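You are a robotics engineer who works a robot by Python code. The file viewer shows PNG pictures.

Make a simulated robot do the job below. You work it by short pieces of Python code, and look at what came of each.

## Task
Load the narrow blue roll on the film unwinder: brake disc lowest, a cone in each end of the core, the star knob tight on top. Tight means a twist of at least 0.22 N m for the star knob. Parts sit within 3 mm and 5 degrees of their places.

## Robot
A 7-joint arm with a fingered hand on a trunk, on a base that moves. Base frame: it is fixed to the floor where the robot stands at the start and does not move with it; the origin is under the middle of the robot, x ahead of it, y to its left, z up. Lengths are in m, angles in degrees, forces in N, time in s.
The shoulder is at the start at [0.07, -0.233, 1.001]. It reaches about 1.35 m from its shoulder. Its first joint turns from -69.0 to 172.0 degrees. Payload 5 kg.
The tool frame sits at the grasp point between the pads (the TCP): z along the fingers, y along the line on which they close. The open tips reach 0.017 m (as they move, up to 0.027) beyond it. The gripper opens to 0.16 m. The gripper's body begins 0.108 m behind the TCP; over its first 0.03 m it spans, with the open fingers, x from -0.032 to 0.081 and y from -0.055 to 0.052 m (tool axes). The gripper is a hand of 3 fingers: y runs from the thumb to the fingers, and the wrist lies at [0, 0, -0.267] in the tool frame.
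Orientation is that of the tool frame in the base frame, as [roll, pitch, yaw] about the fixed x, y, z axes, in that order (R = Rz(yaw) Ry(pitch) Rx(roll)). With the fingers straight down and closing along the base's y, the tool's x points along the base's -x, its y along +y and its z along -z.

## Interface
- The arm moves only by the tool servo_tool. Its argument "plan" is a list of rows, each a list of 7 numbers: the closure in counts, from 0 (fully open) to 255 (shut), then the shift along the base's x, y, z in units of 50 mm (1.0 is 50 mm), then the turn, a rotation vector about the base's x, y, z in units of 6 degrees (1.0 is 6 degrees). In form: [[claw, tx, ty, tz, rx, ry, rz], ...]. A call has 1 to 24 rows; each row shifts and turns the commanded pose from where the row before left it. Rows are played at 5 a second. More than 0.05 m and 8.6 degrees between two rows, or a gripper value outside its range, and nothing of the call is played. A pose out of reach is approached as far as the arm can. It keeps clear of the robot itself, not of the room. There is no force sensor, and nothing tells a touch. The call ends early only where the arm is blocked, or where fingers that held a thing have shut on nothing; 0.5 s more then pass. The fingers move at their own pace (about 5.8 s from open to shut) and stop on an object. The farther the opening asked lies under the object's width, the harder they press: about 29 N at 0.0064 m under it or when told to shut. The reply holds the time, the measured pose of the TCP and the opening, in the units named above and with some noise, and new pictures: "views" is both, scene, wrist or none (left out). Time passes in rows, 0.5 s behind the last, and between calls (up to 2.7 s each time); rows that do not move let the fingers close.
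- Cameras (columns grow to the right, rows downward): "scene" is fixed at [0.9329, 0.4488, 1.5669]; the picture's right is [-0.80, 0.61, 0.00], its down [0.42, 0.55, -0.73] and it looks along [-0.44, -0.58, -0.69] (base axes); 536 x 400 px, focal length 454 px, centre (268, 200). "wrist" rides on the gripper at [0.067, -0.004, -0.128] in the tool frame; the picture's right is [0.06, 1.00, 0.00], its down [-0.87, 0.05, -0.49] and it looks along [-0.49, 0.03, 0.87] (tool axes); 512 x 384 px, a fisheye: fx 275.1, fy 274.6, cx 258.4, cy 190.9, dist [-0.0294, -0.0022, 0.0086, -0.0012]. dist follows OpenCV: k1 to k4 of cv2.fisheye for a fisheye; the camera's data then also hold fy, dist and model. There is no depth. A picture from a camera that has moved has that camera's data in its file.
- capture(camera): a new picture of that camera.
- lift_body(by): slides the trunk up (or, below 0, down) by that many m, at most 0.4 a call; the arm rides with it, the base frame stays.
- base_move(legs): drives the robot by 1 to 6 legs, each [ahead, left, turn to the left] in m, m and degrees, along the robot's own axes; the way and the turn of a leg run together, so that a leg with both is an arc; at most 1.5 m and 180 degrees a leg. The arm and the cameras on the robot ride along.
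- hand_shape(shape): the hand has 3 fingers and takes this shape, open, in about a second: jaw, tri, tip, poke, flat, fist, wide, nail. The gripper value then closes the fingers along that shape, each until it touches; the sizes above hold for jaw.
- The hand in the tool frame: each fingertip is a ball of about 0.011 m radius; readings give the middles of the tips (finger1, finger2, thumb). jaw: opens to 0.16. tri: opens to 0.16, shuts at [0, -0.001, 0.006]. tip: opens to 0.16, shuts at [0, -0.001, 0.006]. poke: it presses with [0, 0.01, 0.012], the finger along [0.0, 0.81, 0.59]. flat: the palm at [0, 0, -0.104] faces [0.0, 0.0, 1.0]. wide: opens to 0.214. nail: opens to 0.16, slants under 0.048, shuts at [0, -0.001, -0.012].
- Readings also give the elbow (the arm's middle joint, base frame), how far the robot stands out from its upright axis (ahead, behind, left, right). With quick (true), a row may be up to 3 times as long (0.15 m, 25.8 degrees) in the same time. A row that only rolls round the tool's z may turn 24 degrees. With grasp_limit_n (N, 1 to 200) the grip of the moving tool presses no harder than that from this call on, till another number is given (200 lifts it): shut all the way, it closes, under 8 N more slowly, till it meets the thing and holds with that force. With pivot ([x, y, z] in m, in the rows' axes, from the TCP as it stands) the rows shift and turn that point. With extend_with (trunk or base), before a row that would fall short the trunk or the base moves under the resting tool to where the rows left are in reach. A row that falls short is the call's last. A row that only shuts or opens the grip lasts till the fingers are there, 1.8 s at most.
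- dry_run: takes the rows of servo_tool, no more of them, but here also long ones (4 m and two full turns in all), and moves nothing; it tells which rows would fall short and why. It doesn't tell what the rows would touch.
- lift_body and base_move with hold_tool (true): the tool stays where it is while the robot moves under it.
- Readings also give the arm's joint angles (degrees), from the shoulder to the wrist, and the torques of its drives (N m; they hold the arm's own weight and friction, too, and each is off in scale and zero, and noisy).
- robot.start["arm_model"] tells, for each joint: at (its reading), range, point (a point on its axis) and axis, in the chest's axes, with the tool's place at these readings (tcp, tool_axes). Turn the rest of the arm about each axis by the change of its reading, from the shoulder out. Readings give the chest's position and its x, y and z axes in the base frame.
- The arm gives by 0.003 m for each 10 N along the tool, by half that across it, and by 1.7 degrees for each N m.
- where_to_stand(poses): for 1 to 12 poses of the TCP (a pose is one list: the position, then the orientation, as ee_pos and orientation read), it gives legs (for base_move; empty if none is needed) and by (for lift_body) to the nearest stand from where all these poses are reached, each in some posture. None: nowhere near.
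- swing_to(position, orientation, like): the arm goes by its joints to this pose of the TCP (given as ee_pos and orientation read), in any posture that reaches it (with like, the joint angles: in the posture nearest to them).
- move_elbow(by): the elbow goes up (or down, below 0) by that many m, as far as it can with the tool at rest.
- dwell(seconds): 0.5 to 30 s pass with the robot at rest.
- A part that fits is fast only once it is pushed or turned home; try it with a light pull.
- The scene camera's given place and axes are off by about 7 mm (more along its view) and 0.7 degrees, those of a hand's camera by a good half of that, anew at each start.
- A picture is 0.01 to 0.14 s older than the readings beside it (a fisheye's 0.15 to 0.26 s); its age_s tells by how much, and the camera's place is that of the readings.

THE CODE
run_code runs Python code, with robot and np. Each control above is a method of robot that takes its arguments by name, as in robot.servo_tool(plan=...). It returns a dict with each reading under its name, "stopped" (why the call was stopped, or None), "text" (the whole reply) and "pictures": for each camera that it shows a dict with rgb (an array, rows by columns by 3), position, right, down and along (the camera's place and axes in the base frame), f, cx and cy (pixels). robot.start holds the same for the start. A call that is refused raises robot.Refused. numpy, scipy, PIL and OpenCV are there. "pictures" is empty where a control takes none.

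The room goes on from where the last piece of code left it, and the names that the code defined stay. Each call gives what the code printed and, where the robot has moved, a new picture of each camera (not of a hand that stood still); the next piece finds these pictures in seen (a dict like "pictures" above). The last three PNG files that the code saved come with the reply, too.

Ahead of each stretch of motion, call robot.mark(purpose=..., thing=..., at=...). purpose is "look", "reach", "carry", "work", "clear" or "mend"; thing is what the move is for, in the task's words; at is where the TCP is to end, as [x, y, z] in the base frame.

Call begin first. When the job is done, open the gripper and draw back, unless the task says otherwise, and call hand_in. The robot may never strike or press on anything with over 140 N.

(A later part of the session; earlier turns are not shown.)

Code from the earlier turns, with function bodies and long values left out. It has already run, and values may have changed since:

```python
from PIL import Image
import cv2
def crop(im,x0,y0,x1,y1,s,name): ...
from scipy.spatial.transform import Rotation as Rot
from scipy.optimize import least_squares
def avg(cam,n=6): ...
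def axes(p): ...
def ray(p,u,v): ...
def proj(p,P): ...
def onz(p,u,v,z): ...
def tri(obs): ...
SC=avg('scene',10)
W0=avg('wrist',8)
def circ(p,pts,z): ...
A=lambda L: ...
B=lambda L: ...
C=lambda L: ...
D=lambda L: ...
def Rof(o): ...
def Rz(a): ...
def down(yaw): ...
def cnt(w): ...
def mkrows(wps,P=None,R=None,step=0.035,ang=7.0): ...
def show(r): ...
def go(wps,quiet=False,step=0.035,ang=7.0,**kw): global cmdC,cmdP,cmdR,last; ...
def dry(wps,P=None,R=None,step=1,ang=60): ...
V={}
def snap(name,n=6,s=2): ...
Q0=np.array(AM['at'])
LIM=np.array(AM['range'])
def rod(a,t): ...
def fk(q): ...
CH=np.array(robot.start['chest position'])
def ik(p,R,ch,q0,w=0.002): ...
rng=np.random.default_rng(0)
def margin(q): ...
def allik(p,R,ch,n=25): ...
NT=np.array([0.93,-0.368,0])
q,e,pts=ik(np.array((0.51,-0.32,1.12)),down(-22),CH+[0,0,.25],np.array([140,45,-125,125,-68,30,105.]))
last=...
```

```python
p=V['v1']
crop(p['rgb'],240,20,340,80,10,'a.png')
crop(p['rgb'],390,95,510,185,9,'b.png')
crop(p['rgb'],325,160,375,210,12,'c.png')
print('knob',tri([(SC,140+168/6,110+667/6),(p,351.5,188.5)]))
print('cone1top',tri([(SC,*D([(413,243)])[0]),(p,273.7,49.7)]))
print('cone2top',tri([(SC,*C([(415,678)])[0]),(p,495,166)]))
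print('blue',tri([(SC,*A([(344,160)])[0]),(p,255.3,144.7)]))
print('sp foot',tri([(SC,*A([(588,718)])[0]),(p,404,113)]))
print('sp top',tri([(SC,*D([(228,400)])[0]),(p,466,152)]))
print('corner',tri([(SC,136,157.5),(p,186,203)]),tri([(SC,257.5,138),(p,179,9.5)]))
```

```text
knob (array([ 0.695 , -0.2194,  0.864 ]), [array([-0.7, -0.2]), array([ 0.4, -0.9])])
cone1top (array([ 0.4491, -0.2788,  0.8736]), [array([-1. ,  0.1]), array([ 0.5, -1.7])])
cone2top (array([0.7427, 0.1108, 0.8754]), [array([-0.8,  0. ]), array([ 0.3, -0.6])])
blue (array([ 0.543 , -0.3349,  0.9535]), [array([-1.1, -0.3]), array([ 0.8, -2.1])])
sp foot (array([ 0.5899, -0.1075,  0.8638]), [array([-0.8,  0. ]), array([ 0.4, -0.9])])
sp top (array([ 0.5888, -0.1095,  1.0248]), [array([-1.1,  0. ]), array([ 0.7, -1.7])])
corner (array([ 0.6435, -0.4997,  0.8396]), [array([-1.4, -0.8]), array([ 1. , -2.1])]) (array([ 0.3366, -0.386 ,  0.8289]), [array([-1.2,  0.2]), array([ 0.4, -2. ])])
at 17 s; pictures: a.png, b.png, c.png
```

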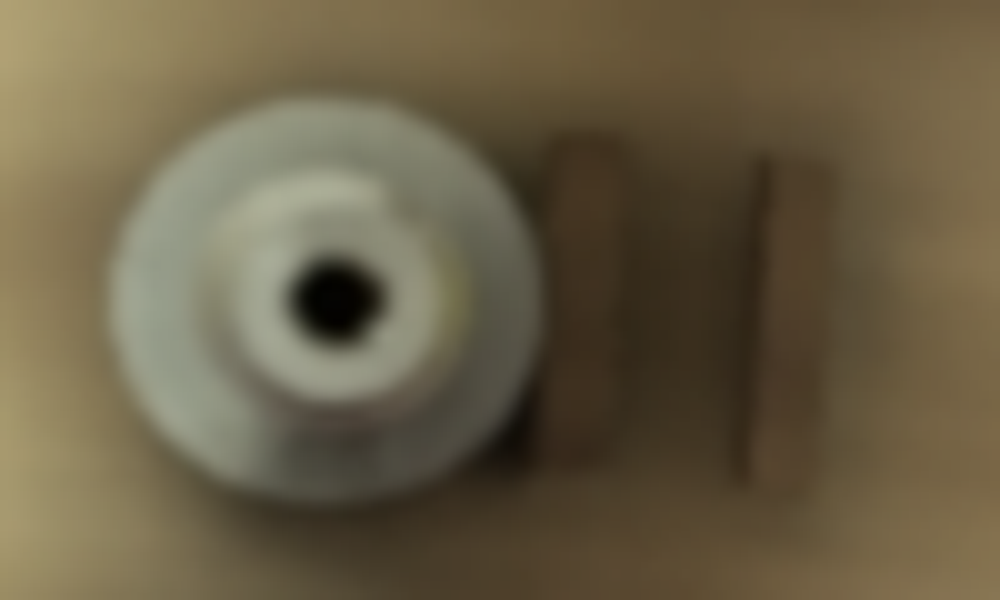

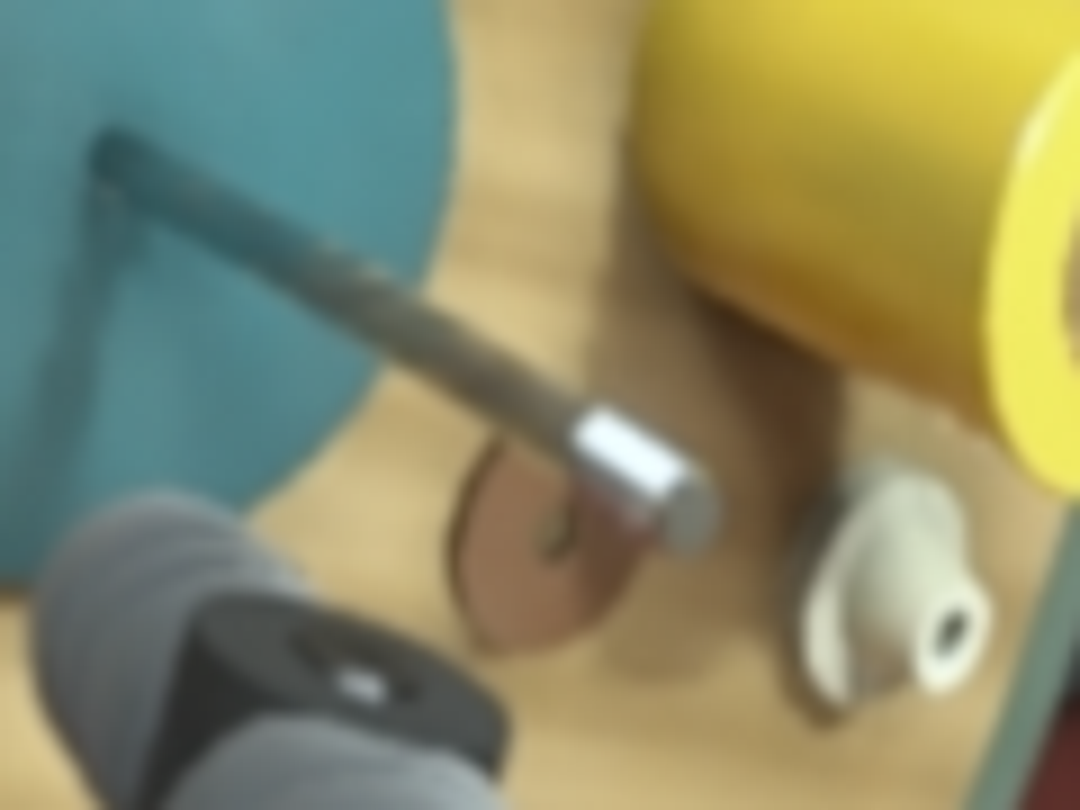

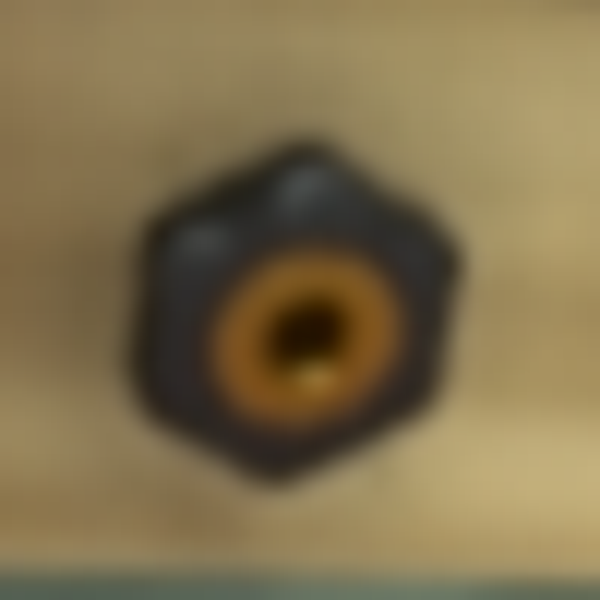

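```python
cmdP=np.array([0.51,-0.32,1.12]);cmdR=down(-22)
go([((0.589,-0.11,1.075),down(-25),cnt(.10))],step=0.03)
p=snap('v2')
```

```text
stopped None
clock 18.9
ee_pos [0.5876, -0.1106, 1.0756]
orientation [179.9, 0.1, 154.8]
grip_width 0.0981
fingertips [[0.0149, 0.0593, 0.0072], [-0.0149, 0.0601, 0.007], [0.0001, -0.0614, 0.0053]]
joint angles [133.9, 30.9, -119.8, 127.5, -63.6, 25.9, 118.0]
joint torques [39.31, -2.69, 17.53, -11.6, 0.15, 0.2, 0.33]
elbow [0.4417, -0.4943, 1.5826]
chest position [0.0044, -0.0019, 1.2501]
rows 8 err mm [-1.4 -0.6  0.6] deg [ 0.0481 -0.133  -0.1999]
at 19 s; pictures: scene, wrist, w.png
```

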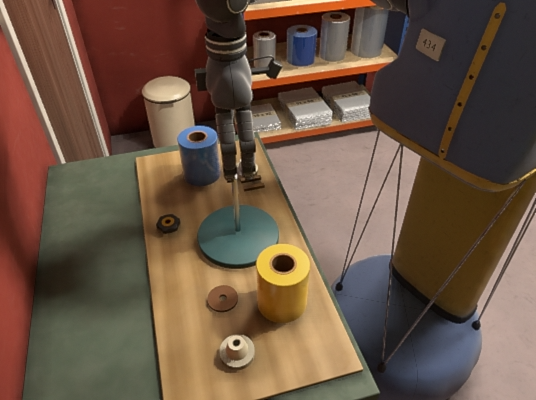

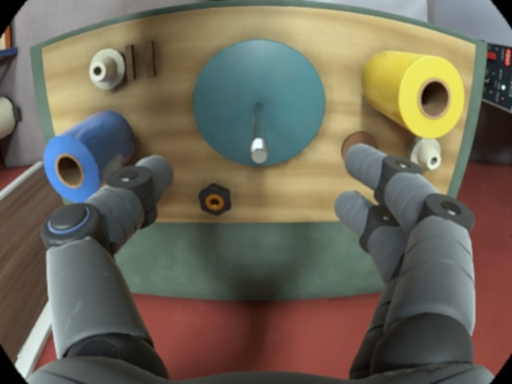

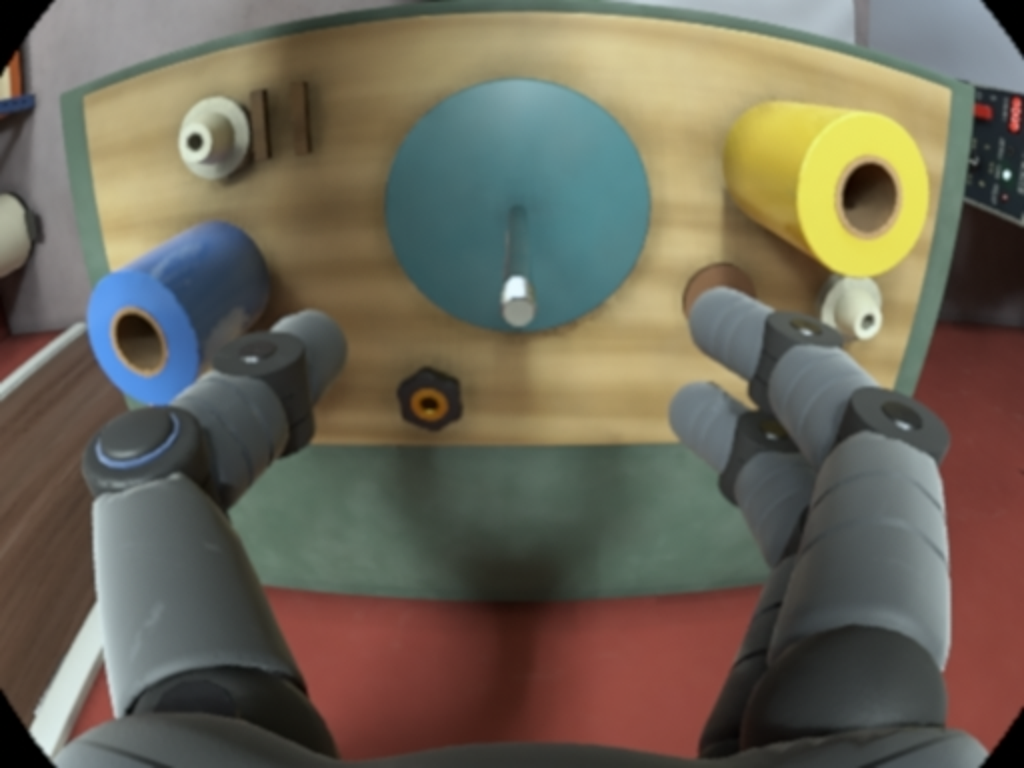

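```python
SC2=avg('scene',6)
go([((0.66,-0.035,1.05),down(-28),cnt(.08)),((0.702,0.004,0.945),down(-30),cnt(.08))],step=0.03)
p=snap('v3')
crop(V['v2']['rgb'],180,30,340,220,5,'a.png')
crop(SC2['rgb'],180,40,300,200,6,'b.png')
```

```text
stopped None
clock 20.9
ee_pos [0.7029, 0.0052, 0.9447]
orientation [179.9, -0.2, 150.1]
grip_width 0.0796
fingertips [[0.0145, 0.0499, 0.0058], [-0.0146, 0.0502, 0.0064], [0.0001, -0.052, 0.0051]]
joint angles [119.2, 16.0, -122.6, 109.0, -58.8, 19.0, 120.1]
joint torques [49.12, 4.79, 18.66, -9.15, 0.22, 0.21, 0.38]
elbow [0.5604, -0.3587, 1.5011]
chest position [0.0056, -0.0023, 1.2507]
rows 8 err mm [ 0.9  1.2 -0.3] deg [0.1865 0.1234 0.0998]
at 21 s; pictures: scene, wrist, w.png, a.png, b.png
```

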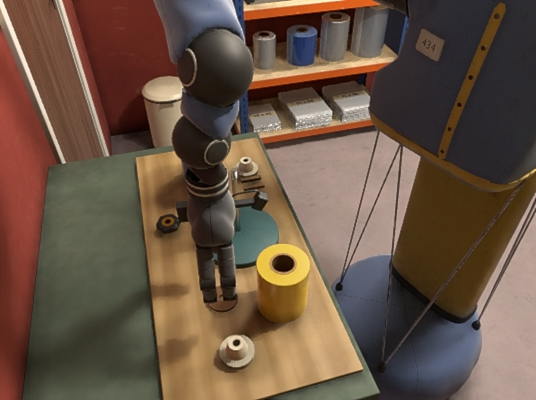

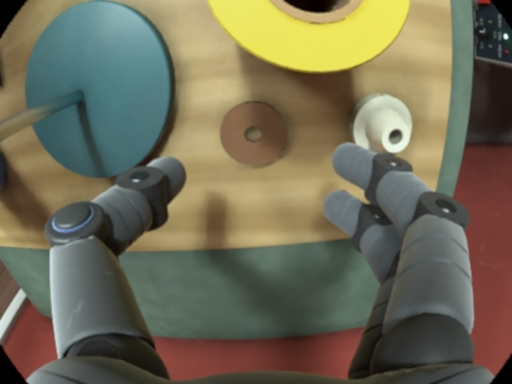

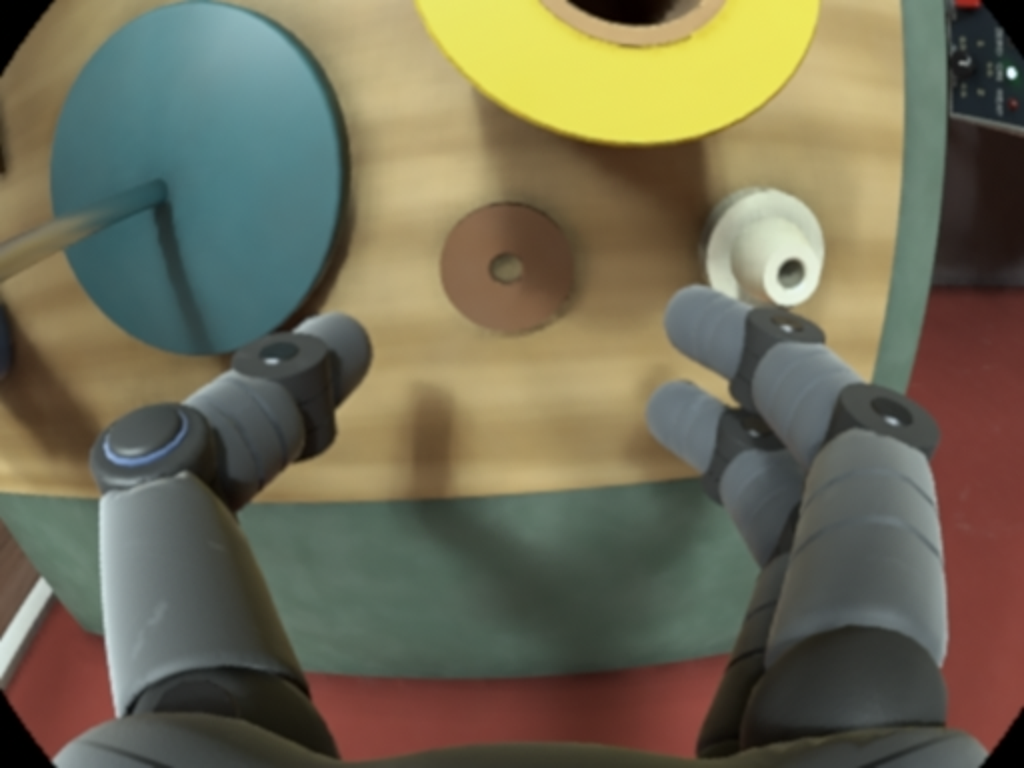

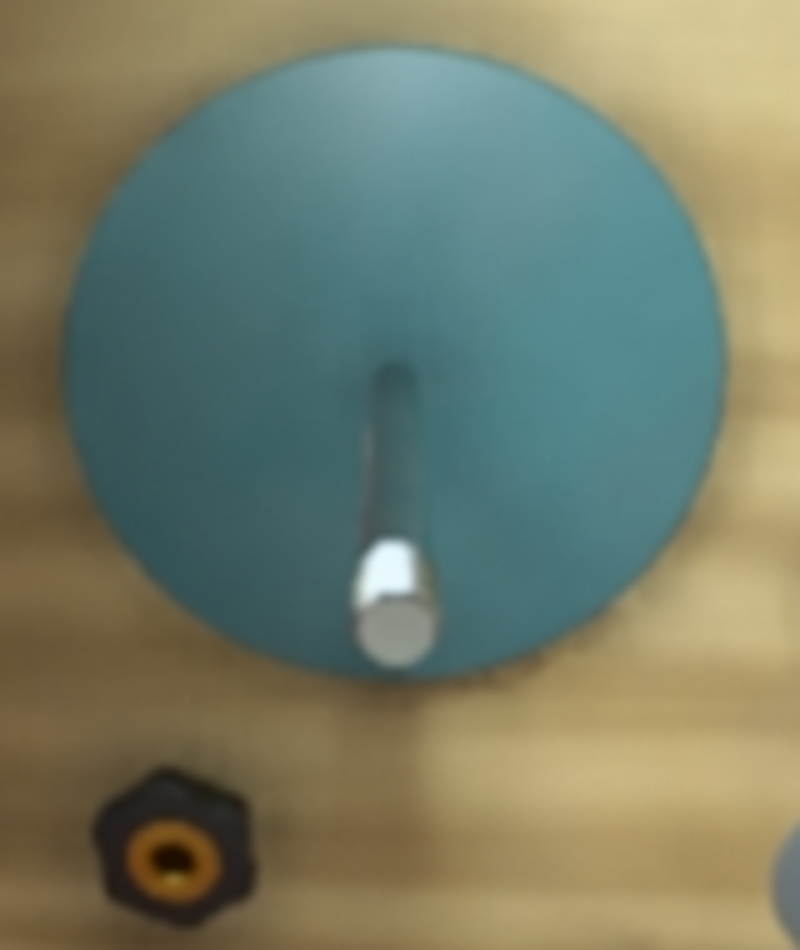

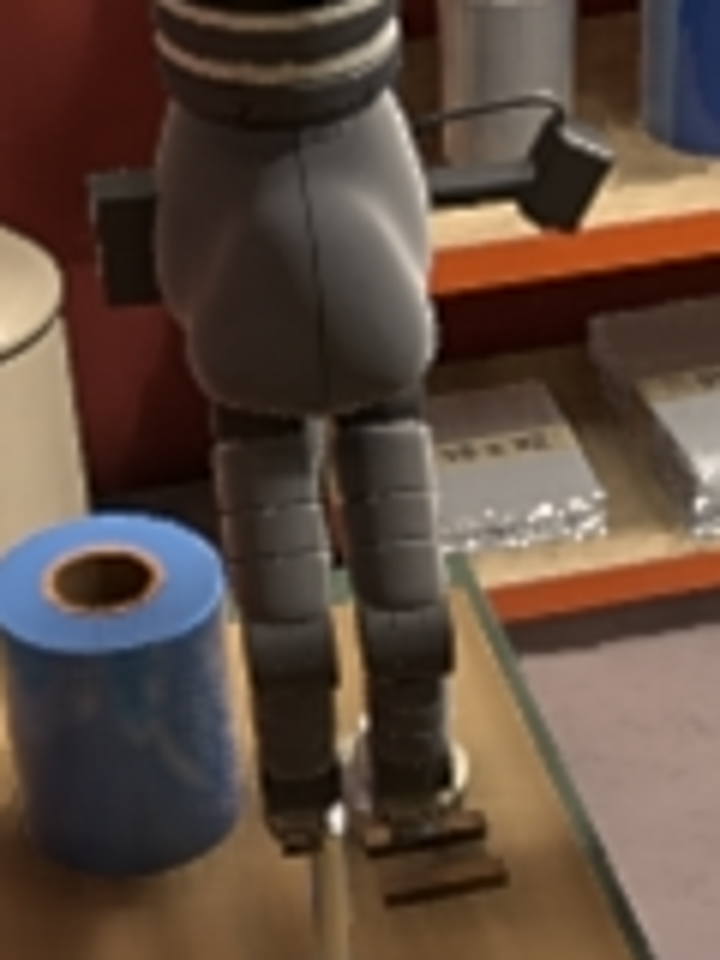

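```python
from scipy.ndimage import map_coordinates, gaussian_filter
for k,p in V.items():
    Rm=p['R'].as_matrix();print(k,Rm.T@(p['position']-p['ee']),(axes(p)@Rm).ravel())
def cpts(c,r,ang,n=(0,0,1)):
    n=np.array(n,float);n/=np.linalg.norm(n);a=np.array([1.,0,0]) if abs(n[2])>.3 else np.array([0,0,1.]);a=a-n*(a@n);a/=np.linalg.norm(a);b=np.cross(n,a)
    t=np.radians(ang);return np.array(c)+r*(np.outer(np.cos(t),a)+np.outer(np.sin(t),b))
def edges(p,uv,cen,search=3,w=None,thr=4):
    im=p['rgb'].astype(float);out=[]
    tg=np.gradient(uv,axis=0)
    for a,t in zip(uv,tg):
        n=np.array([t[1],-t[0]]);n/=np.linalg.norm(n)
        if n@(a-cen)<0:n=-n
        t=t/np.linalg.norm(t)
        s=np.arange(-search-1,search+1.01,0.1)
        if not(4<a[0]<im.shape[1]-4 and 4<a[1]<im.shape[0]-4): continue
        pr=0
        for o in(-.7,0,.7):
            xy=a+o*t+np.outer(s,n)-0.5
            pr=pr+np.stack([map_coordinates(p.setdefault('_sp',[__import__('scipy.ndimage').ndimage.spline_filter(im[...,c]) for c in range(3)] if '_sp' not in p else None)[c],[xy[:,1],xy[:,0]],order=3,prefilter=False) for c in range(3)],1)/3
        g=pr[10:]-pr[:-10];sm=s[5:-5]
        m=np.linalg.norm(g,axis=1) if w is None else g@np.array(w)
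        i=np.argmax(m)
        if m[i]>thr and 0<i<len(m)-1: out.append(a+n*sm[i])
    return np.array(out)
def ell(c,a,b,th=0,ang=np.arange(0,360,10)):
    t=np.radians(ang);th=np.radians(th)
    return np.array(c)+np.c_[a*np.cos(t),b*np.sin(t)]@np.array([[np.cos(th),np.sin(th)],[-np.sin(th),np.cos(th)]])
def overlay(p,sets,box,s,name):
    x0,y0,x1,y1=box;im=np.array(Image.fromarray(p['rgb'][y0:y1,x0:x1]).resize(((x1-x0)*s,(y1-y0)*s),Image.BICUBIC))
    cols=[(255,0,0),(0,255,0),(255,0,255),(0,255,255),(255,255,0),(0,0,255)]
    for j,S in enumerate(sets):
        for u,v in S:
            if np.isfinite(u) and abs(u)<2000 and abs(v)<2000: cv2.circle(im,(int((u-x0)*s),int((v-y0)*s)),1,cols[j%6],-1)
    Image.fromarray(im).save(name)
V['sc']=SC
CIR=dict(base=[0.588,-0.110,0.851,0.0857],blue=[0.541,-0.337,0.951,0.0467],bluec=[0.541,-0.337,0.951,0.0225],yel=[0.615,0.073,0.949,0.046],disc=[0.701,0.003,0.844,0.0287],dh=[0.701,0.003,0.844,0.0076],
 c1h=[0.449,-0.2788,0.8736,0.0065],c2h=[0.7427,0.1108,0.8754,0.0065],brass=[0.695,-0.219,0.864,0.013],sp=[0.589,-0.1095,1.026,0.006])
WT=dict(base=(1,-.5,-.7),blue=(.5,0,-1),bluec=(-.7,0,.7),yel=(-.6,-.7,.3),disc=None,dh=(1,-.5,0),c1h=(.6,.6,.6),c2h=(.6,.6,.6),brass=(-1,0,.3),sp=None)
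use=dict(sc='base blue bluec yel c1h c2h brass',v1='base blue bluec c1h c2h brass',v2='base blue bluec yel c1h c2h brass sp',v3='base yel disc dh c2h')
E={}
for v,ns in use.items():
    for n in ns.split():
        c=CIR[n];p=V[v];uv=proj(p,cpts(c[:3],c[3],np.arange(0,360,10)));cen=proj(p,c[:3])[0]
        E[v,n]=edges(p,uv,cen,4 if c[3]>.01 else 3,WT[n])
overlay(V['v2'],[e for k,e in E.items() if k[0]=='v2'],(20,20,490,230),3,'a.png')
overlay(V['v3'],[e for k,e in E.items() if k[0]=='v3'],(10,0,440,230),3,'b.png')
overlay(V['v1'],[e for k,e in E.items() if k[0]=='v1'],(200,10,512,220),4,'c.png')
```

```text
v1 [ 0.0689 -0.0047 -0.1257] [ 0.0641  0.998   0.0026 -0.8687  0.057  -0.492  -0.4912  0.0292  0.8705]
v2 [ 0.0668 -0.0041 -0.1275] [ 0.064   0.9979  0.0016 -0.8689  0.0564 -0.4916 -0.4907  0.03    0.8708]
v3 [ 0.0677 -0.0048 -0.128 ] [ 0.0617  0.9981  0.0014 -0.8688  0.0544 -0.4922 -0.4914  0.0293  0.8705]
at 21 s; pictures: a.png, b.png, c.png
```

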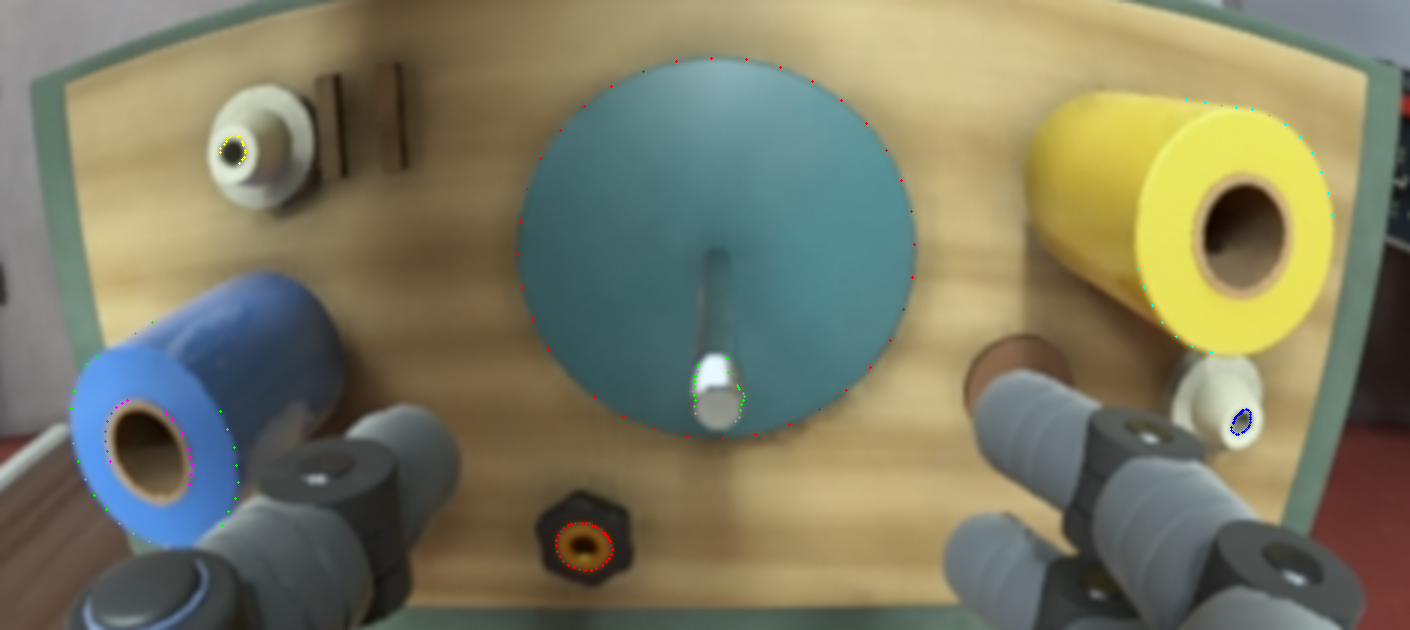

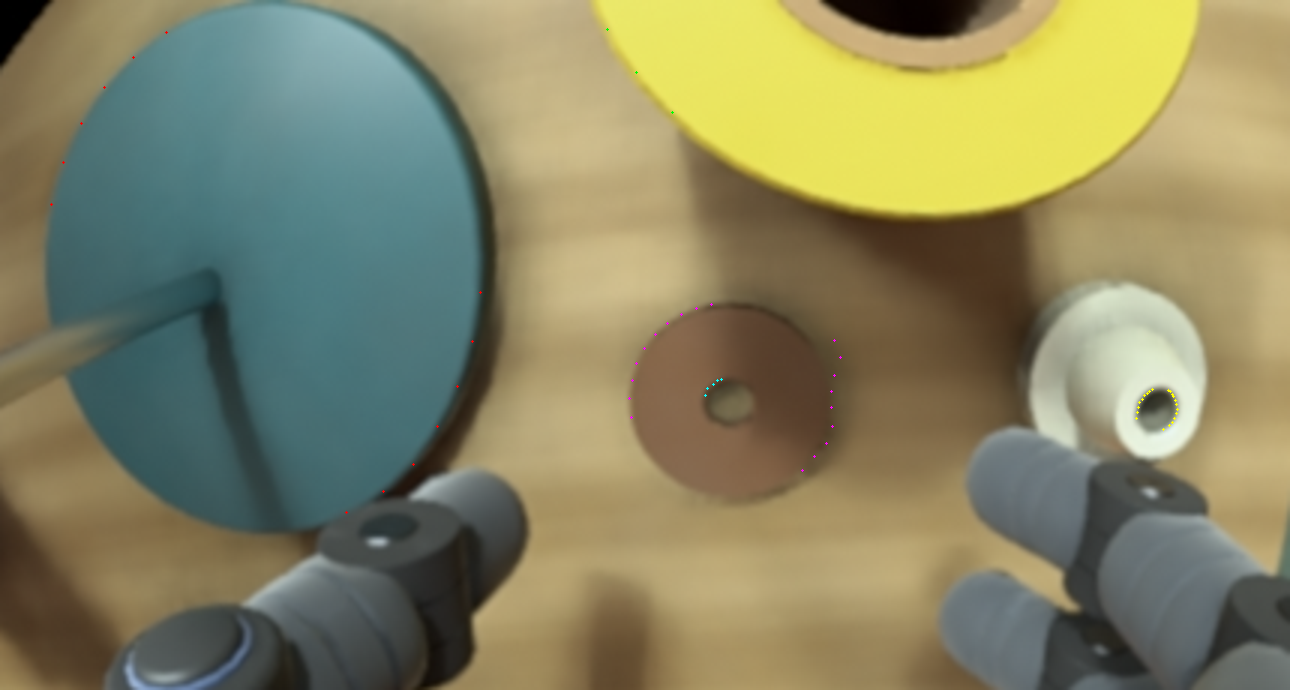

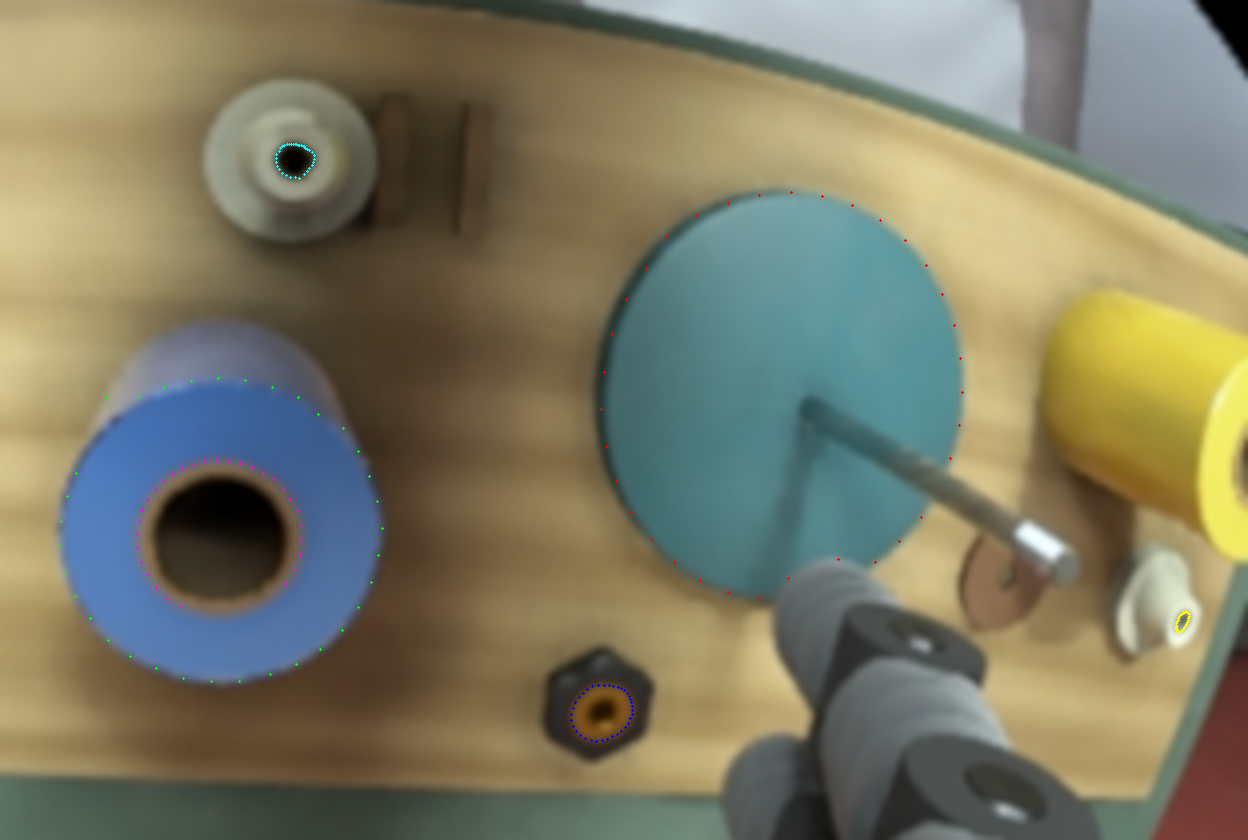

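```python
ps=[robot.capture(camera='wrist')['pictures']['wrist'] for i in range(8)]
print(np.std([q['position'] for q in ps],0),np.std([q['along'] for q in ps],0),np.mean([q['position'] for q in ps],0)-V['v3']['position'])
M0=np.array([[0.0630,0.998,0.0016],[-0.8688,0.0555,-0.492],[-0.4911,0.0296,0.8706]]);u_,_,v_=np.linalg.svd(M0);M0=u_@v_
T0=np.array([0.067,-0.004,-0.128])
def toolpose(p):
    Rm=axes(p).T@M0;u_,_,v_=np.linalg.svd(Rm);Rm=u_@v_;return p['position']-Rm@T0,Rm
CAL=dict(w=np.zeros(6),s=np.zeros(6));DV={}
def cam(p,cal=None,dv=None):
    cal=cal or CAL;q={k:p[k] for k in p}
    if p.get('model')=='fisheye':
        t,Rm=toolpose(p)
        if dv is not None: t=t+dv[:3];Rm=Rot.from_rotvec(dv[3:]).as_matrix()@Rm
        q['position']=t+Rm@(T0+cal['w'][:3]);Ax=(Rm@Rot.from_rotvec(cal['w'][3:]).as_matrix()@M0.T).T;q['t']=t;q['Rm']=Rm
    else:
        q['position']=p['position']+cal['s'][:3];Ax=(Rot.from_rotvec(cal['s'][3:]).as_matrix()@axes(p).T).T
    q['right'],q['down'],q['along']=Ax;return q
def rays(p,uv):
    uv=np.array(uv,float).reshape(-1,2)
    if p.get('model')=='fisheye':
        K=np.array([[p['f'],0,p['cx']],[0,p['fy'],p['cy']],[0,0,1]]);xy=cv2.fisheye.undistortPoints(uv[None],K,np.array(p['dist'],float))[0]
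    else: xy=(uv-[p['cx'],p['cy']])/p['f']
    d=np.c_[xy,np.ones(len(xy))]@axes(p);return d/np.linalg.norm(d,axis=1)[:,None]
def cres(q,uv,c,n=np.array([0,0,1.])):
    d=rays(q,uv);c=np.array(c);s=((c[:3]-q['position'])@n)/(d@n);X=q['position']+d*s[:,None]-c[:3];rr=np.linalg.norm(X,axis=1);e=X/rr[:,None]
    tg=np.cross(n,e);m=np.cross(tg,d);m/=np.linalg.norm(m,axis=1)[:,None]
    return (rr-c[3])*np.abs((m*e).sum(1))/s*q['f']
def sres(q,uv,c,r):
    d=rays(q,uv);v=c-q['position'];return (np.linalg.norm(np.cross(d,v),axis=1)-r)/np.linalg.norm(v)*q['f']
def tipedges(v,search=4):
    q=cam(V[v]);out={}
    for i,rg in enumerate([(110,250),(110,250),(-70,40)]):
        c=q['t']+q['Rm']@q['tips'][i];cen=proj(q,c)[0];rp=0.011/np.linalg.norm(c-q['position'])*q['f']
        out[v,i]=edges(V[v],ell(cen,rp,rp,0,np.arange(rg[0],rg[1],10)),cen,search,(.8,0,-.8))
    return out
TE={}
def BA(verbose=True):
    names=sorted({k[1] for k in E if len(E[k])});views=sorted({k[0] for k in E if V[k[0]].get('model')}|{k[0] for k in TE})
    x0=np.r_[CAL['w'],CAL['s'],0.011,np.ravel([CIR[n] for n in names]),np.ravel([DV.get(v,np.zeros(6)) for v in views])]
    def un(x): return dict(w=x[:6],s=x[6:12]),x[12],dict(zip(names,x[13:13+4*len(names)].reshape(-1,4))),dict(zip(views,x[13+4*len(names):].reshape(-1,6)))
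    def f(x,rep=False):
        cal,rt,cir,dv=un(x);Q={v:cam(V[v],cal,dv.get(v)) for v in {k[0] for k in list(E)+list(TE)}};r=[]
        for (v,n),uv in E.items():
            if len(uv):
                e=cres(Q[v],uv,cir[n]);r.append(np.sign(e)*np.sqrt(np.log1p((e/.5)**2))*min(1,np.sqrt(12/len(uv)))*1.5)
                if rep: print(v,n,len(uv),round(float(np.median(np.abs(e))),2),end='; ')
        for (v,i),uv in TE.items():
            if len(uv):
                q=Q[v];e=sres(q,uv,q['t']+q['Rm']@q['tips'][i],rt);r.append(np.sign(e)*np.sqrt(np.log1p((e/1.)**2))*np.sqrt(3/len(uv)))
                if rep: print(v,i,len(uv),round(float(np.median(np.abs(e))),2),end='; ')
        r+=[cal['w']/np.r_[[.003]*3,[.006]*3],cal['s']/np.r_[[.007]*3,[.011]*3],[(rt-.011)/.0005]]+[d/np.r_[[.0006]*3,[.0015]*3] for d in dv.values()]
        return np.concatenate(r)
    s=least_squares(f,x0,x_scale=1e-3,max_nfev=25)
    cal,rt,cir,dv=un(s.x);CAL.update(cal);CIR.update(cir);DV.update(dv)
    if verbose:
        sd=np.sqrt(np.diag(np.linalg.pinv(s.jac.T@s.jac)));cs,_,cis,_=un(sd)
        f(s.x,True);print('\nw',cal['w'],cs['w'],'\ns',cal['s'],'rt',rt)
        for n in names: print(n,cir[n],cis[n])
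        for v in views: print(v,dv[v])
def reedge(v,ns,search=3):
    for n in ns.split():
        c=CIR[n];q=cam(V[v],dv=DV.get(v));uv=proj(q,cpts(c[:3],c[3],np.arange(0,360,10)));cen=proj(q,c[:3])[0]
        E[v,n]=edges(V[v],uv,cen,search,WT.get(n))
for v in('v1','v2','v3'): TE.update(tipedges(v,7))
E['v2','sp']=ell((180+396/5,30+631/5),8,7.4,ang=np.arange(0,360,30))
E['v1','sp']=np.array([(390+x/9,95+y/9) for x,y in[(700,475),(722,505),(712,540),(685,555),(658,530),(668,492)]])
E['sc','disc']=np.array(C([(128,240),(430,225),(280,100),(275,355),(170,140),(385,315)]))
E['sc','dh']=np.array(C([(242,228),(320,226),(280,192),(280,262)]))
E['v3','dh']=ell((10+729/3,402/3),8.7,8,ang=np.arange(0,360,30))
WT['disc']=(0,1,0)
BA(False)
for it in range(2):
    for v,ns in use.items(): reedge(v,' '.join(n for n in ns.split() if n not in('sp','dh')),3-it)
    for v in('v1','v2','v3'): TE.update(tipedges(v,4))
    BA(it==1)
overlay(V['v3'],[e for k,e in list(E.items())+list(TE.items()) if k[0]=='v3'],(10,0,440,230),3,'b.png')
crop(V['v3']['rgb'],340,85,420,160,12,'a.png')
```

```text
[0. 0. 0.] [0. 0. 0.] [0. 0. 0.]
sc base 33 0.17; sc blue 36 0.14; sc bluec 36 0.1; sc yel 36 0.1; sc c1h 36 0.19; sc c2h 36 0.13; sc brass 36 0.11; v1 base 32 0.11; v1 blue 36 0.21; v1 bluec 36 0.1; v1 c1h 36 0.1; v1 c2h 36 0.29; v1 brass 36 0.1; v2 base 36 0.1; v2 blue 36 0.18; v2 bluec 36 0.1; v2 yel 36 0.19; v2 c1h 36 0.09; v2 c2h 36 0.11; v2 brass 36 0.09; v2 sp 12 0.01; v3 base 32 0.18; v3 yel 15 0.19; v3 disc 28 0.18; v3 dh 12 0.08; v3 c2h 36 0.12; v1 sp 6 0.17; sc disc 6 0.14; sc dh 4 0.15; v1 0 8 0.16; v1 1 6 0.64; v1 2 6 1.28; v2 0 14 1.17; v2 1 11 2.77; v2 2 11 2.64; v3 0 14 1.09; v3 1 14 0.31; v3 2 11 0.43; 
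w [ 0.0012 -0.0006  0.0003 -0.0029  0.0045  0.0057] [0.0006 0.0004 0.0009 0.0017 0.0026 0.0023] 
s [ 0.0013 -0.0063 -0.0031 -0.0016  0.006   0.0013] rt 0.011347079746767064
base [ 0.5881 -0.1111  0.8576  0.085 ] [0.0008 0.0006 0.0012 0.0002]
blue [ 0.5421 -0.3355  0.9563  0.0452] [0.0009 0.0007 0.0012 0.0002]
bluec [ 0.5424 -0.336   0.9571  0.0232] [0.0009 0.0007 0.0012 0.0001]
brass [ 0.6932 -0.2221  0.866   0.0135] [0.0009 0.0006 0.0013 0.0001]
c1h [ 0.45   -0.279   0.8805  0.0058] [0.0009 0.0007 0.0013 0.0001]
c2h [0.7412 0.1075 0.8812 0.0061] [0.0009 0.0007 0.0013 0.0001]
dh [0.7003 0.0008 0.8501 0.0072] [0.0009 0.0006 0.0015 0.0001]
disc [0.7003 0.0015 0.8519 0.0286] [0.0009 0.0006 0.0015 0.0002]
sp [ 0.5893 -0.1118  1.0284  0.0055] [0.0007 0.0005 0.0011 0.0001]
yel [0.6169 0.072  0.9578 0.0451] [0.0007 0.0006 0.0012 0.0002]
v1 [ 0.0005  0.0001  0.0006  0.0006 -0.0011 -0.0013]
v2 [-0.0004 -0.0004 -0.0004 -0.0014  0.0003  0.0003]
v3 [-0.0001  0.0003 -0.0002  0.0014  0.0006  0.0002]
at 21 s; pictures: b.png, a.png
```

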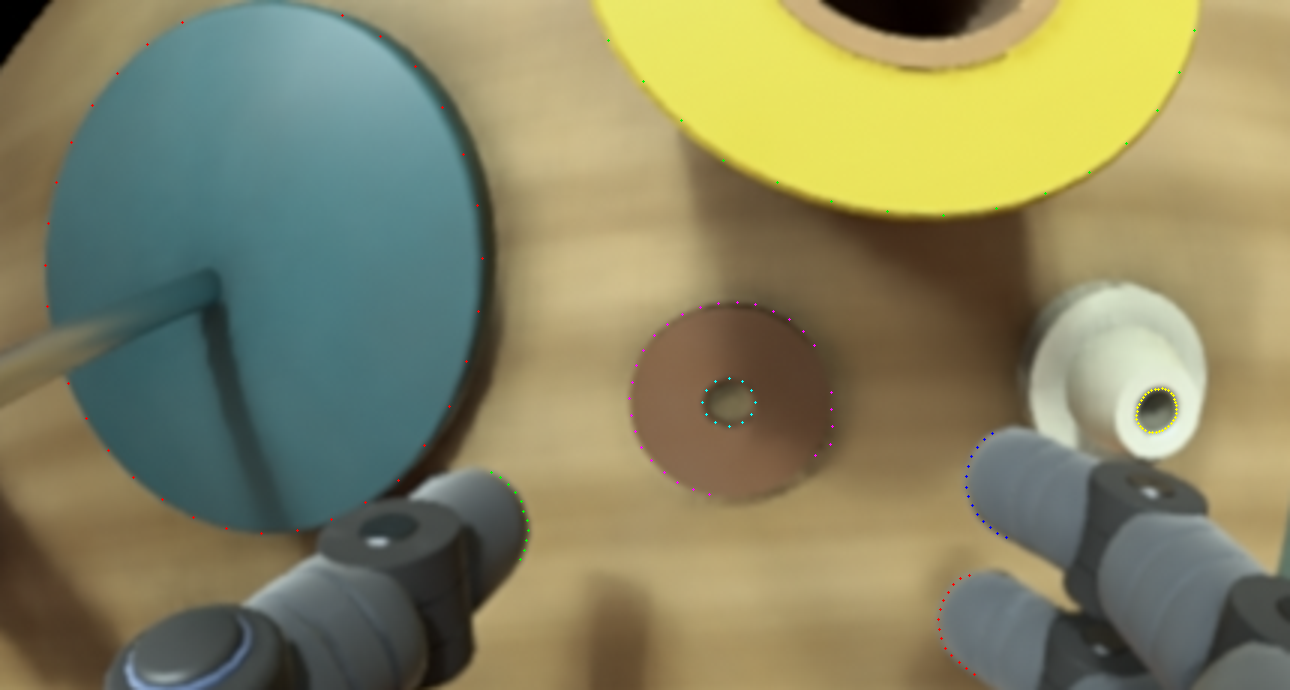

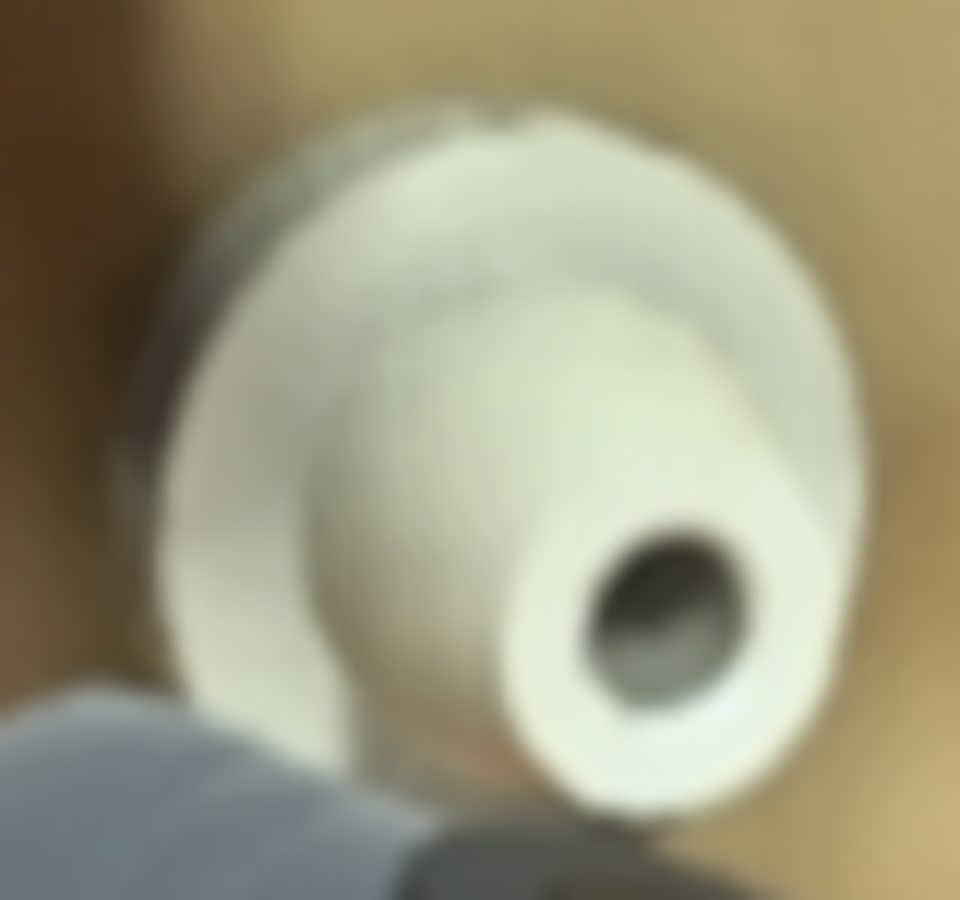

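```python
def Qv(v): return cam(V[v],dv=DV.get(v))
def fitzr(v,uv,xy,r=None,z0=0.85,r0=.03):
    q=Qv(v)
    if r is None: s=least_squares(lambda x:cres(q,uv,[*xy,*x]),[z0,r0],x_scale=1e-3)
    else: s=least_squares(lambda x:cres(q,uv,[*xy,x[0],r]),[z0],x_scale=1e-3)
    return s.x,np.round(s.fun,1)
print('blue bottom',fitzr('sc',A([(300,445),(360,455),(430,440)]),CIR['blue'][:2],.045))
print('yel bottom',fitzr('sc',B([(530,535),(610,557),(700,530)]),CIR['yel'][:2],.045))
print('yel bottom v2',fitzr('v2',[(20+1027/3,20+170/3),(20+1045/3,20+118/3)],CIR['yel'][:2],.045))
print('blue bottom v2',fitzr('v2',[(20+275/3,20+272/3),(20+325/3,20+305/3)],CIR['blue'][:2],.045))
print('base bottom',fitzr('sc',A([(570,947),(450,925),(660,940)]),CIR['base'][:2],.085))
print('disc bottom',fitzr('sc',C([(275,371),(360,350),(200,355)]),CIR['disc'][:2],.0286))
print('corner',tri([(Qv('sc'),257.5,138),(Qv('v1'),179,9.5),(Qv('v2'),42,47.5)]),tri([(Qv('sc'),362,370),(Qv('v2'),475.3,45)]),tri([(Qv('sc'),136,157.5),(Qv('v1'),186,203)]))
F=lambda L:[(340+x/12,85+y/12) for x,y in L]
c2=CIR['c2h'][:2]
print('flange top',fitzr('v3',F([(160,560),(185,400),(280,235),(430,135),(680,155),(800,265),(865,450),(185,690)]),c2))
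print('lower rim',fitzr('v3',F([(112,470),(140,350),(200,235),(300,145),(440,100)]),c2),fitzr('v3',F([(112,470),(140,350),(200,235),(300,145),(440,100)]),c2,.029))
print('cone foot',fitzr('v3',F([(300,500),(330,400),(420,315),(560,275),(650,305),(320,620)]),c2))
print('cone top',fitzr('v3',F([(500,660),(550,770),(650,818),(780,760),(835,650),(550,510)]),c2,z0=.88,r0=.014))
print('sc flange',fitzr('sc',C([(248,760),(598,760),(420,922),(500,605),(300,645),(550,875)]),c2),fitzr('sc',C([(420,942),(520,915),(570,870)]),c2,.029))
q=Qv('v3');overlay(V['v3'],[proj(q,cpts([*c2,z],r,np.arange(0,360,5))) for z,r in[(0.845,.029),(0.855,.029),(0.855,.019),(.881,.0135)]],(340,85,420,160),12,'a.png')
```

```text
blue bottom (array([0.8467]), array([ 0.3, -0.1, -0.2]))
yel bottom (array([0.8473]), array([ 0.1,  0.1, -0.2]))
yel bottom v2 (array([0.8493]), array([-0.7,  0.8]))
blue bottom v2 (array([0.8451]), array([ 0.1, -0. ]))
base bottom (array([0.8461]), array([-0.5,  0.6, -0. ]))
disc bottom (array([0.8468]), array([-0. ,  0.1, -0. ]))
corner (array([ 0.3399, -0.3825,  0.8408]), [array([-0.3, -0.1]), array([-0. , -0.1]), array([ 0.3, -0.4])]) (array([0.5925, 0.2559, 0.8446]), [array([ 0.3, -0.1]), array([-0.1,  0.3])]) (array([ 0.6414, -0.5005,  0.8417]), [array([-0.3, -0.1]), array([ 0.2, -0.4])])
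flange top (array([0.8578, 0.0297]), array([-0.3, -0.3,  0.2,  0.5,  0.1, -0.2,  0. , -0. ]))
lower rim (array([0.8466, 0.0296]), array([-0.1, -0.3,  0.1,  0.2, -0. ])) (array([0.8449]), array([-0.1, -0.3,  0. ,  0.3,  0.2]))
cone foot (array([0.8575, 0.0186]), array([ 0.2,  0.4, -0.3, -0. ,  0.2, -0.5]))
cone top (array([0.8823, 0.0134]), array([ 0.1, -0.2,  0.2,  0.1, -0.2, -0. ]))
sc flange (array([0.856 , 0.0299]), array([-0.4, -0.1, -0.2,  0.3, -0. ,  0.5])) (array([0.8468]), array([-0.3,  0.1,  0.4]))
at 21 s; pictures: a.png
```

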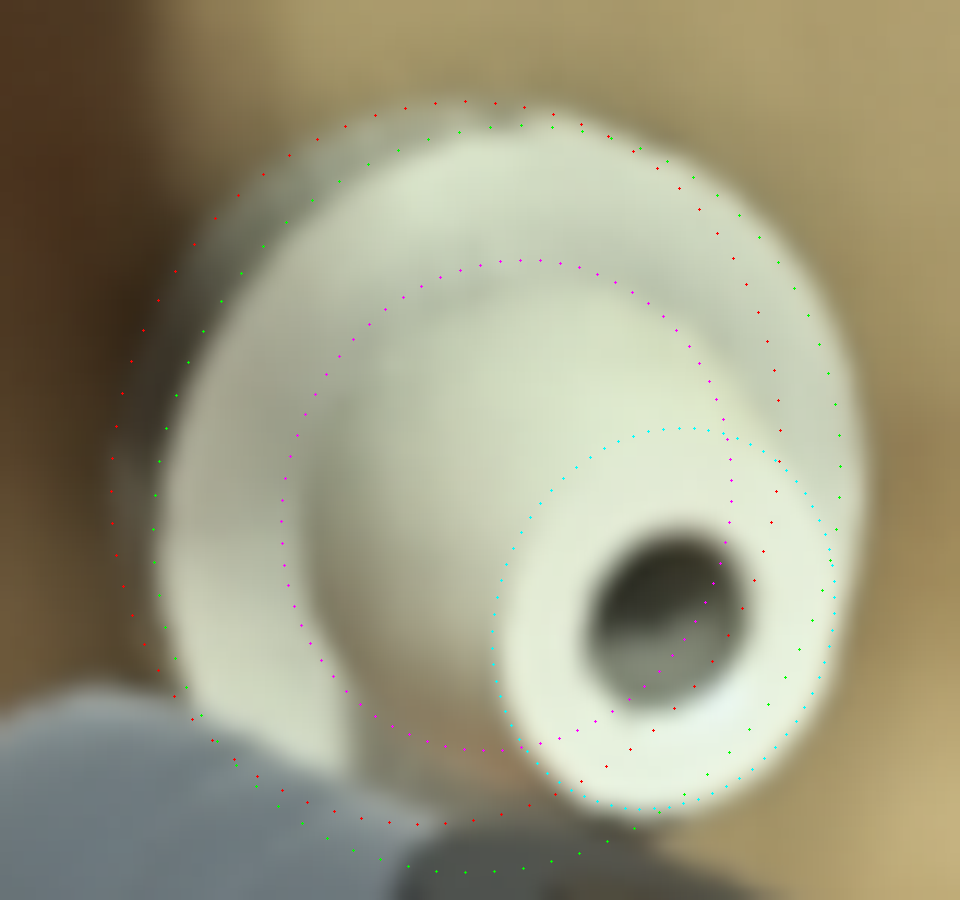

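```python
ZB=0.846
def toolpose(p):
    Rm=axes(p).T@M0
    if 'ee' in p: Rm=Rm+p['R'].as_matrix()
    u_,_,v_=np.linalg.svd(Rm);Rm=u_@v_;t=p['position']-Rm@T0
    if 'ee' in p: t=(t+p['ee'])/2
    return t,Rm
robot.mark(purpose='reach',thing='brake disc',at=[0.70,0.0005,0.863])
go([((0.6997,0.0003,0.878),down(-30),cnt(.07),0.025),((0.6997,0.0003,0.863),down(-30),cnt(.07),0.006)])
p=snap('v4')
reedge('v4','disc',4);TE.update(tipedges('v4',4));BA()
```

```text
stopped None
clock 22.3
ee_pos [0.6997, 0.0014, 0.8673]
orientation [179.4, 0.0, 150.0]
grip_width 0.0683
fingertips [[0.0156, 0.0446, 0.0064], [-0.0156, 0.0448, 0.0068], [0.0, -0.046, 0.0048]]
joint angles [113.2, 15.4, -124.8, 108.2, -56.3, 12.4, 119.7]
joint torques [43.26, 1.42, 13.89, -7.57, 0.0, -0.01, 0.23]
elbow [0.5838, -0.3504, 1.4495]
chest position [0.0046, -0.0026, 1.2505]
rows 6 err mm [0.  1.1 4.3] deg [ 0.5196 -0.3     0.    ]
sc base 33 0.14; sc blue 36 0.16; sc bluec 36 0.09; sc yel 36 0.12; sc c1h 36 0.22; sc c2h 36 0.13; sc brass 36 0.11; v1 base 32 0.16; v1 blue 36 0.21; v1 bluec 36 0.09; v1 c1h 36 0.09; v1 c2h 36 0.31; v1 brass 36 0.09; v2 base 36 0.09; v2 blue 36 0.17; v2 bluec 36 0.12; v2 yel 36 0.16; v2 c1h 36 0.1; v2 c2h 36 0.12; v2 brass 36 0.09; v2 sp 12 0.01; v3 base 32 0.19; v3 yel 15 0.16; v3 disc 28 0.15; v3 dh 12 0.08; v3 c2h 36 0.14; v1 sp 6 0.17; sc disc 6 0.15; sc dh 4 0.15; v4 disc 35 0.5; v1 0 8 0.26; v1 1 6 0.45; v1 2 6 1.12; v2 0 14 1.41; v2 1 11 2.95; v2 2 11 2.82; v3 0 14 0.88; v3 1 14 0.39; v3 2 11 0.11; v4 0 14 0.42; v4 1 14 0.36; v4 2 10 1.58; 
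w [ 0.0011 -0.0004 -0.0002 -0.0006  0.0054  0.004 ] [0.0006 0.0004 0.0009 0.0016 0.0024 0.0022] 
s [-0.     -0.0069 -0.0047 -0.003   0.0075  0.003 ] rt 0.01107481525289548
base [ 0.5878 -0.1115  0.8594  0.0848] [0.0007 0.0005 0.0011 0.0002]
blue [ 0.5424 -0.3354  0.9581  0.0451] [0.0008 0.0007 0.0011 0.0001]
bluec [ 0.5428 -0.3358  0.9589  0.0232] [0.0008 0.0006 0.0011 0.0001]
brass [ 0.6928 -0.222   0.8677  0.0134] [0.0008 0.0005 0.0011 0.0001]
c1h [ 0.4503 -0.2792  0.8826  0.0057] [0.0009 0.0007 0.0012 0.0001]
c2h [0.74   0.1067 0.8825 0.006 ] [0.0008 0.0006 0.0011 0.0001]
dh [0.6994 0.0003 0.8517 0.0072] [0.0007 0.0005 0.0014 0.0001]
disc [0.6994 0.001  0.8537 0.0285] [0.0007 0.0005 0.0012 0.0001]
sp [ 0.5892 -0.1118  1.0298  0.0054] [0.0006 0.0004 0.001  0.0001]
yel [0.6164 0.0712 0.959  0.045 ] [0.0006 0.0005 0.0011 0.0001]
v1 [ 0.0002  0.0002  0.0004  0.0005 -0.0009 -0.0009]
v2 [-0.0001 -0.0006 -0.0002 -0.0015  0.0003  0.0005]
v3 [-0.001  -0.0004  0.0002  0.0013  0.0006 -0.0001]
v4 [ 0.0009  0.0009 -0.0004  0.0001  0.0001  0.    ]
at 22 s; pictures: scene, wrist, w.png
```

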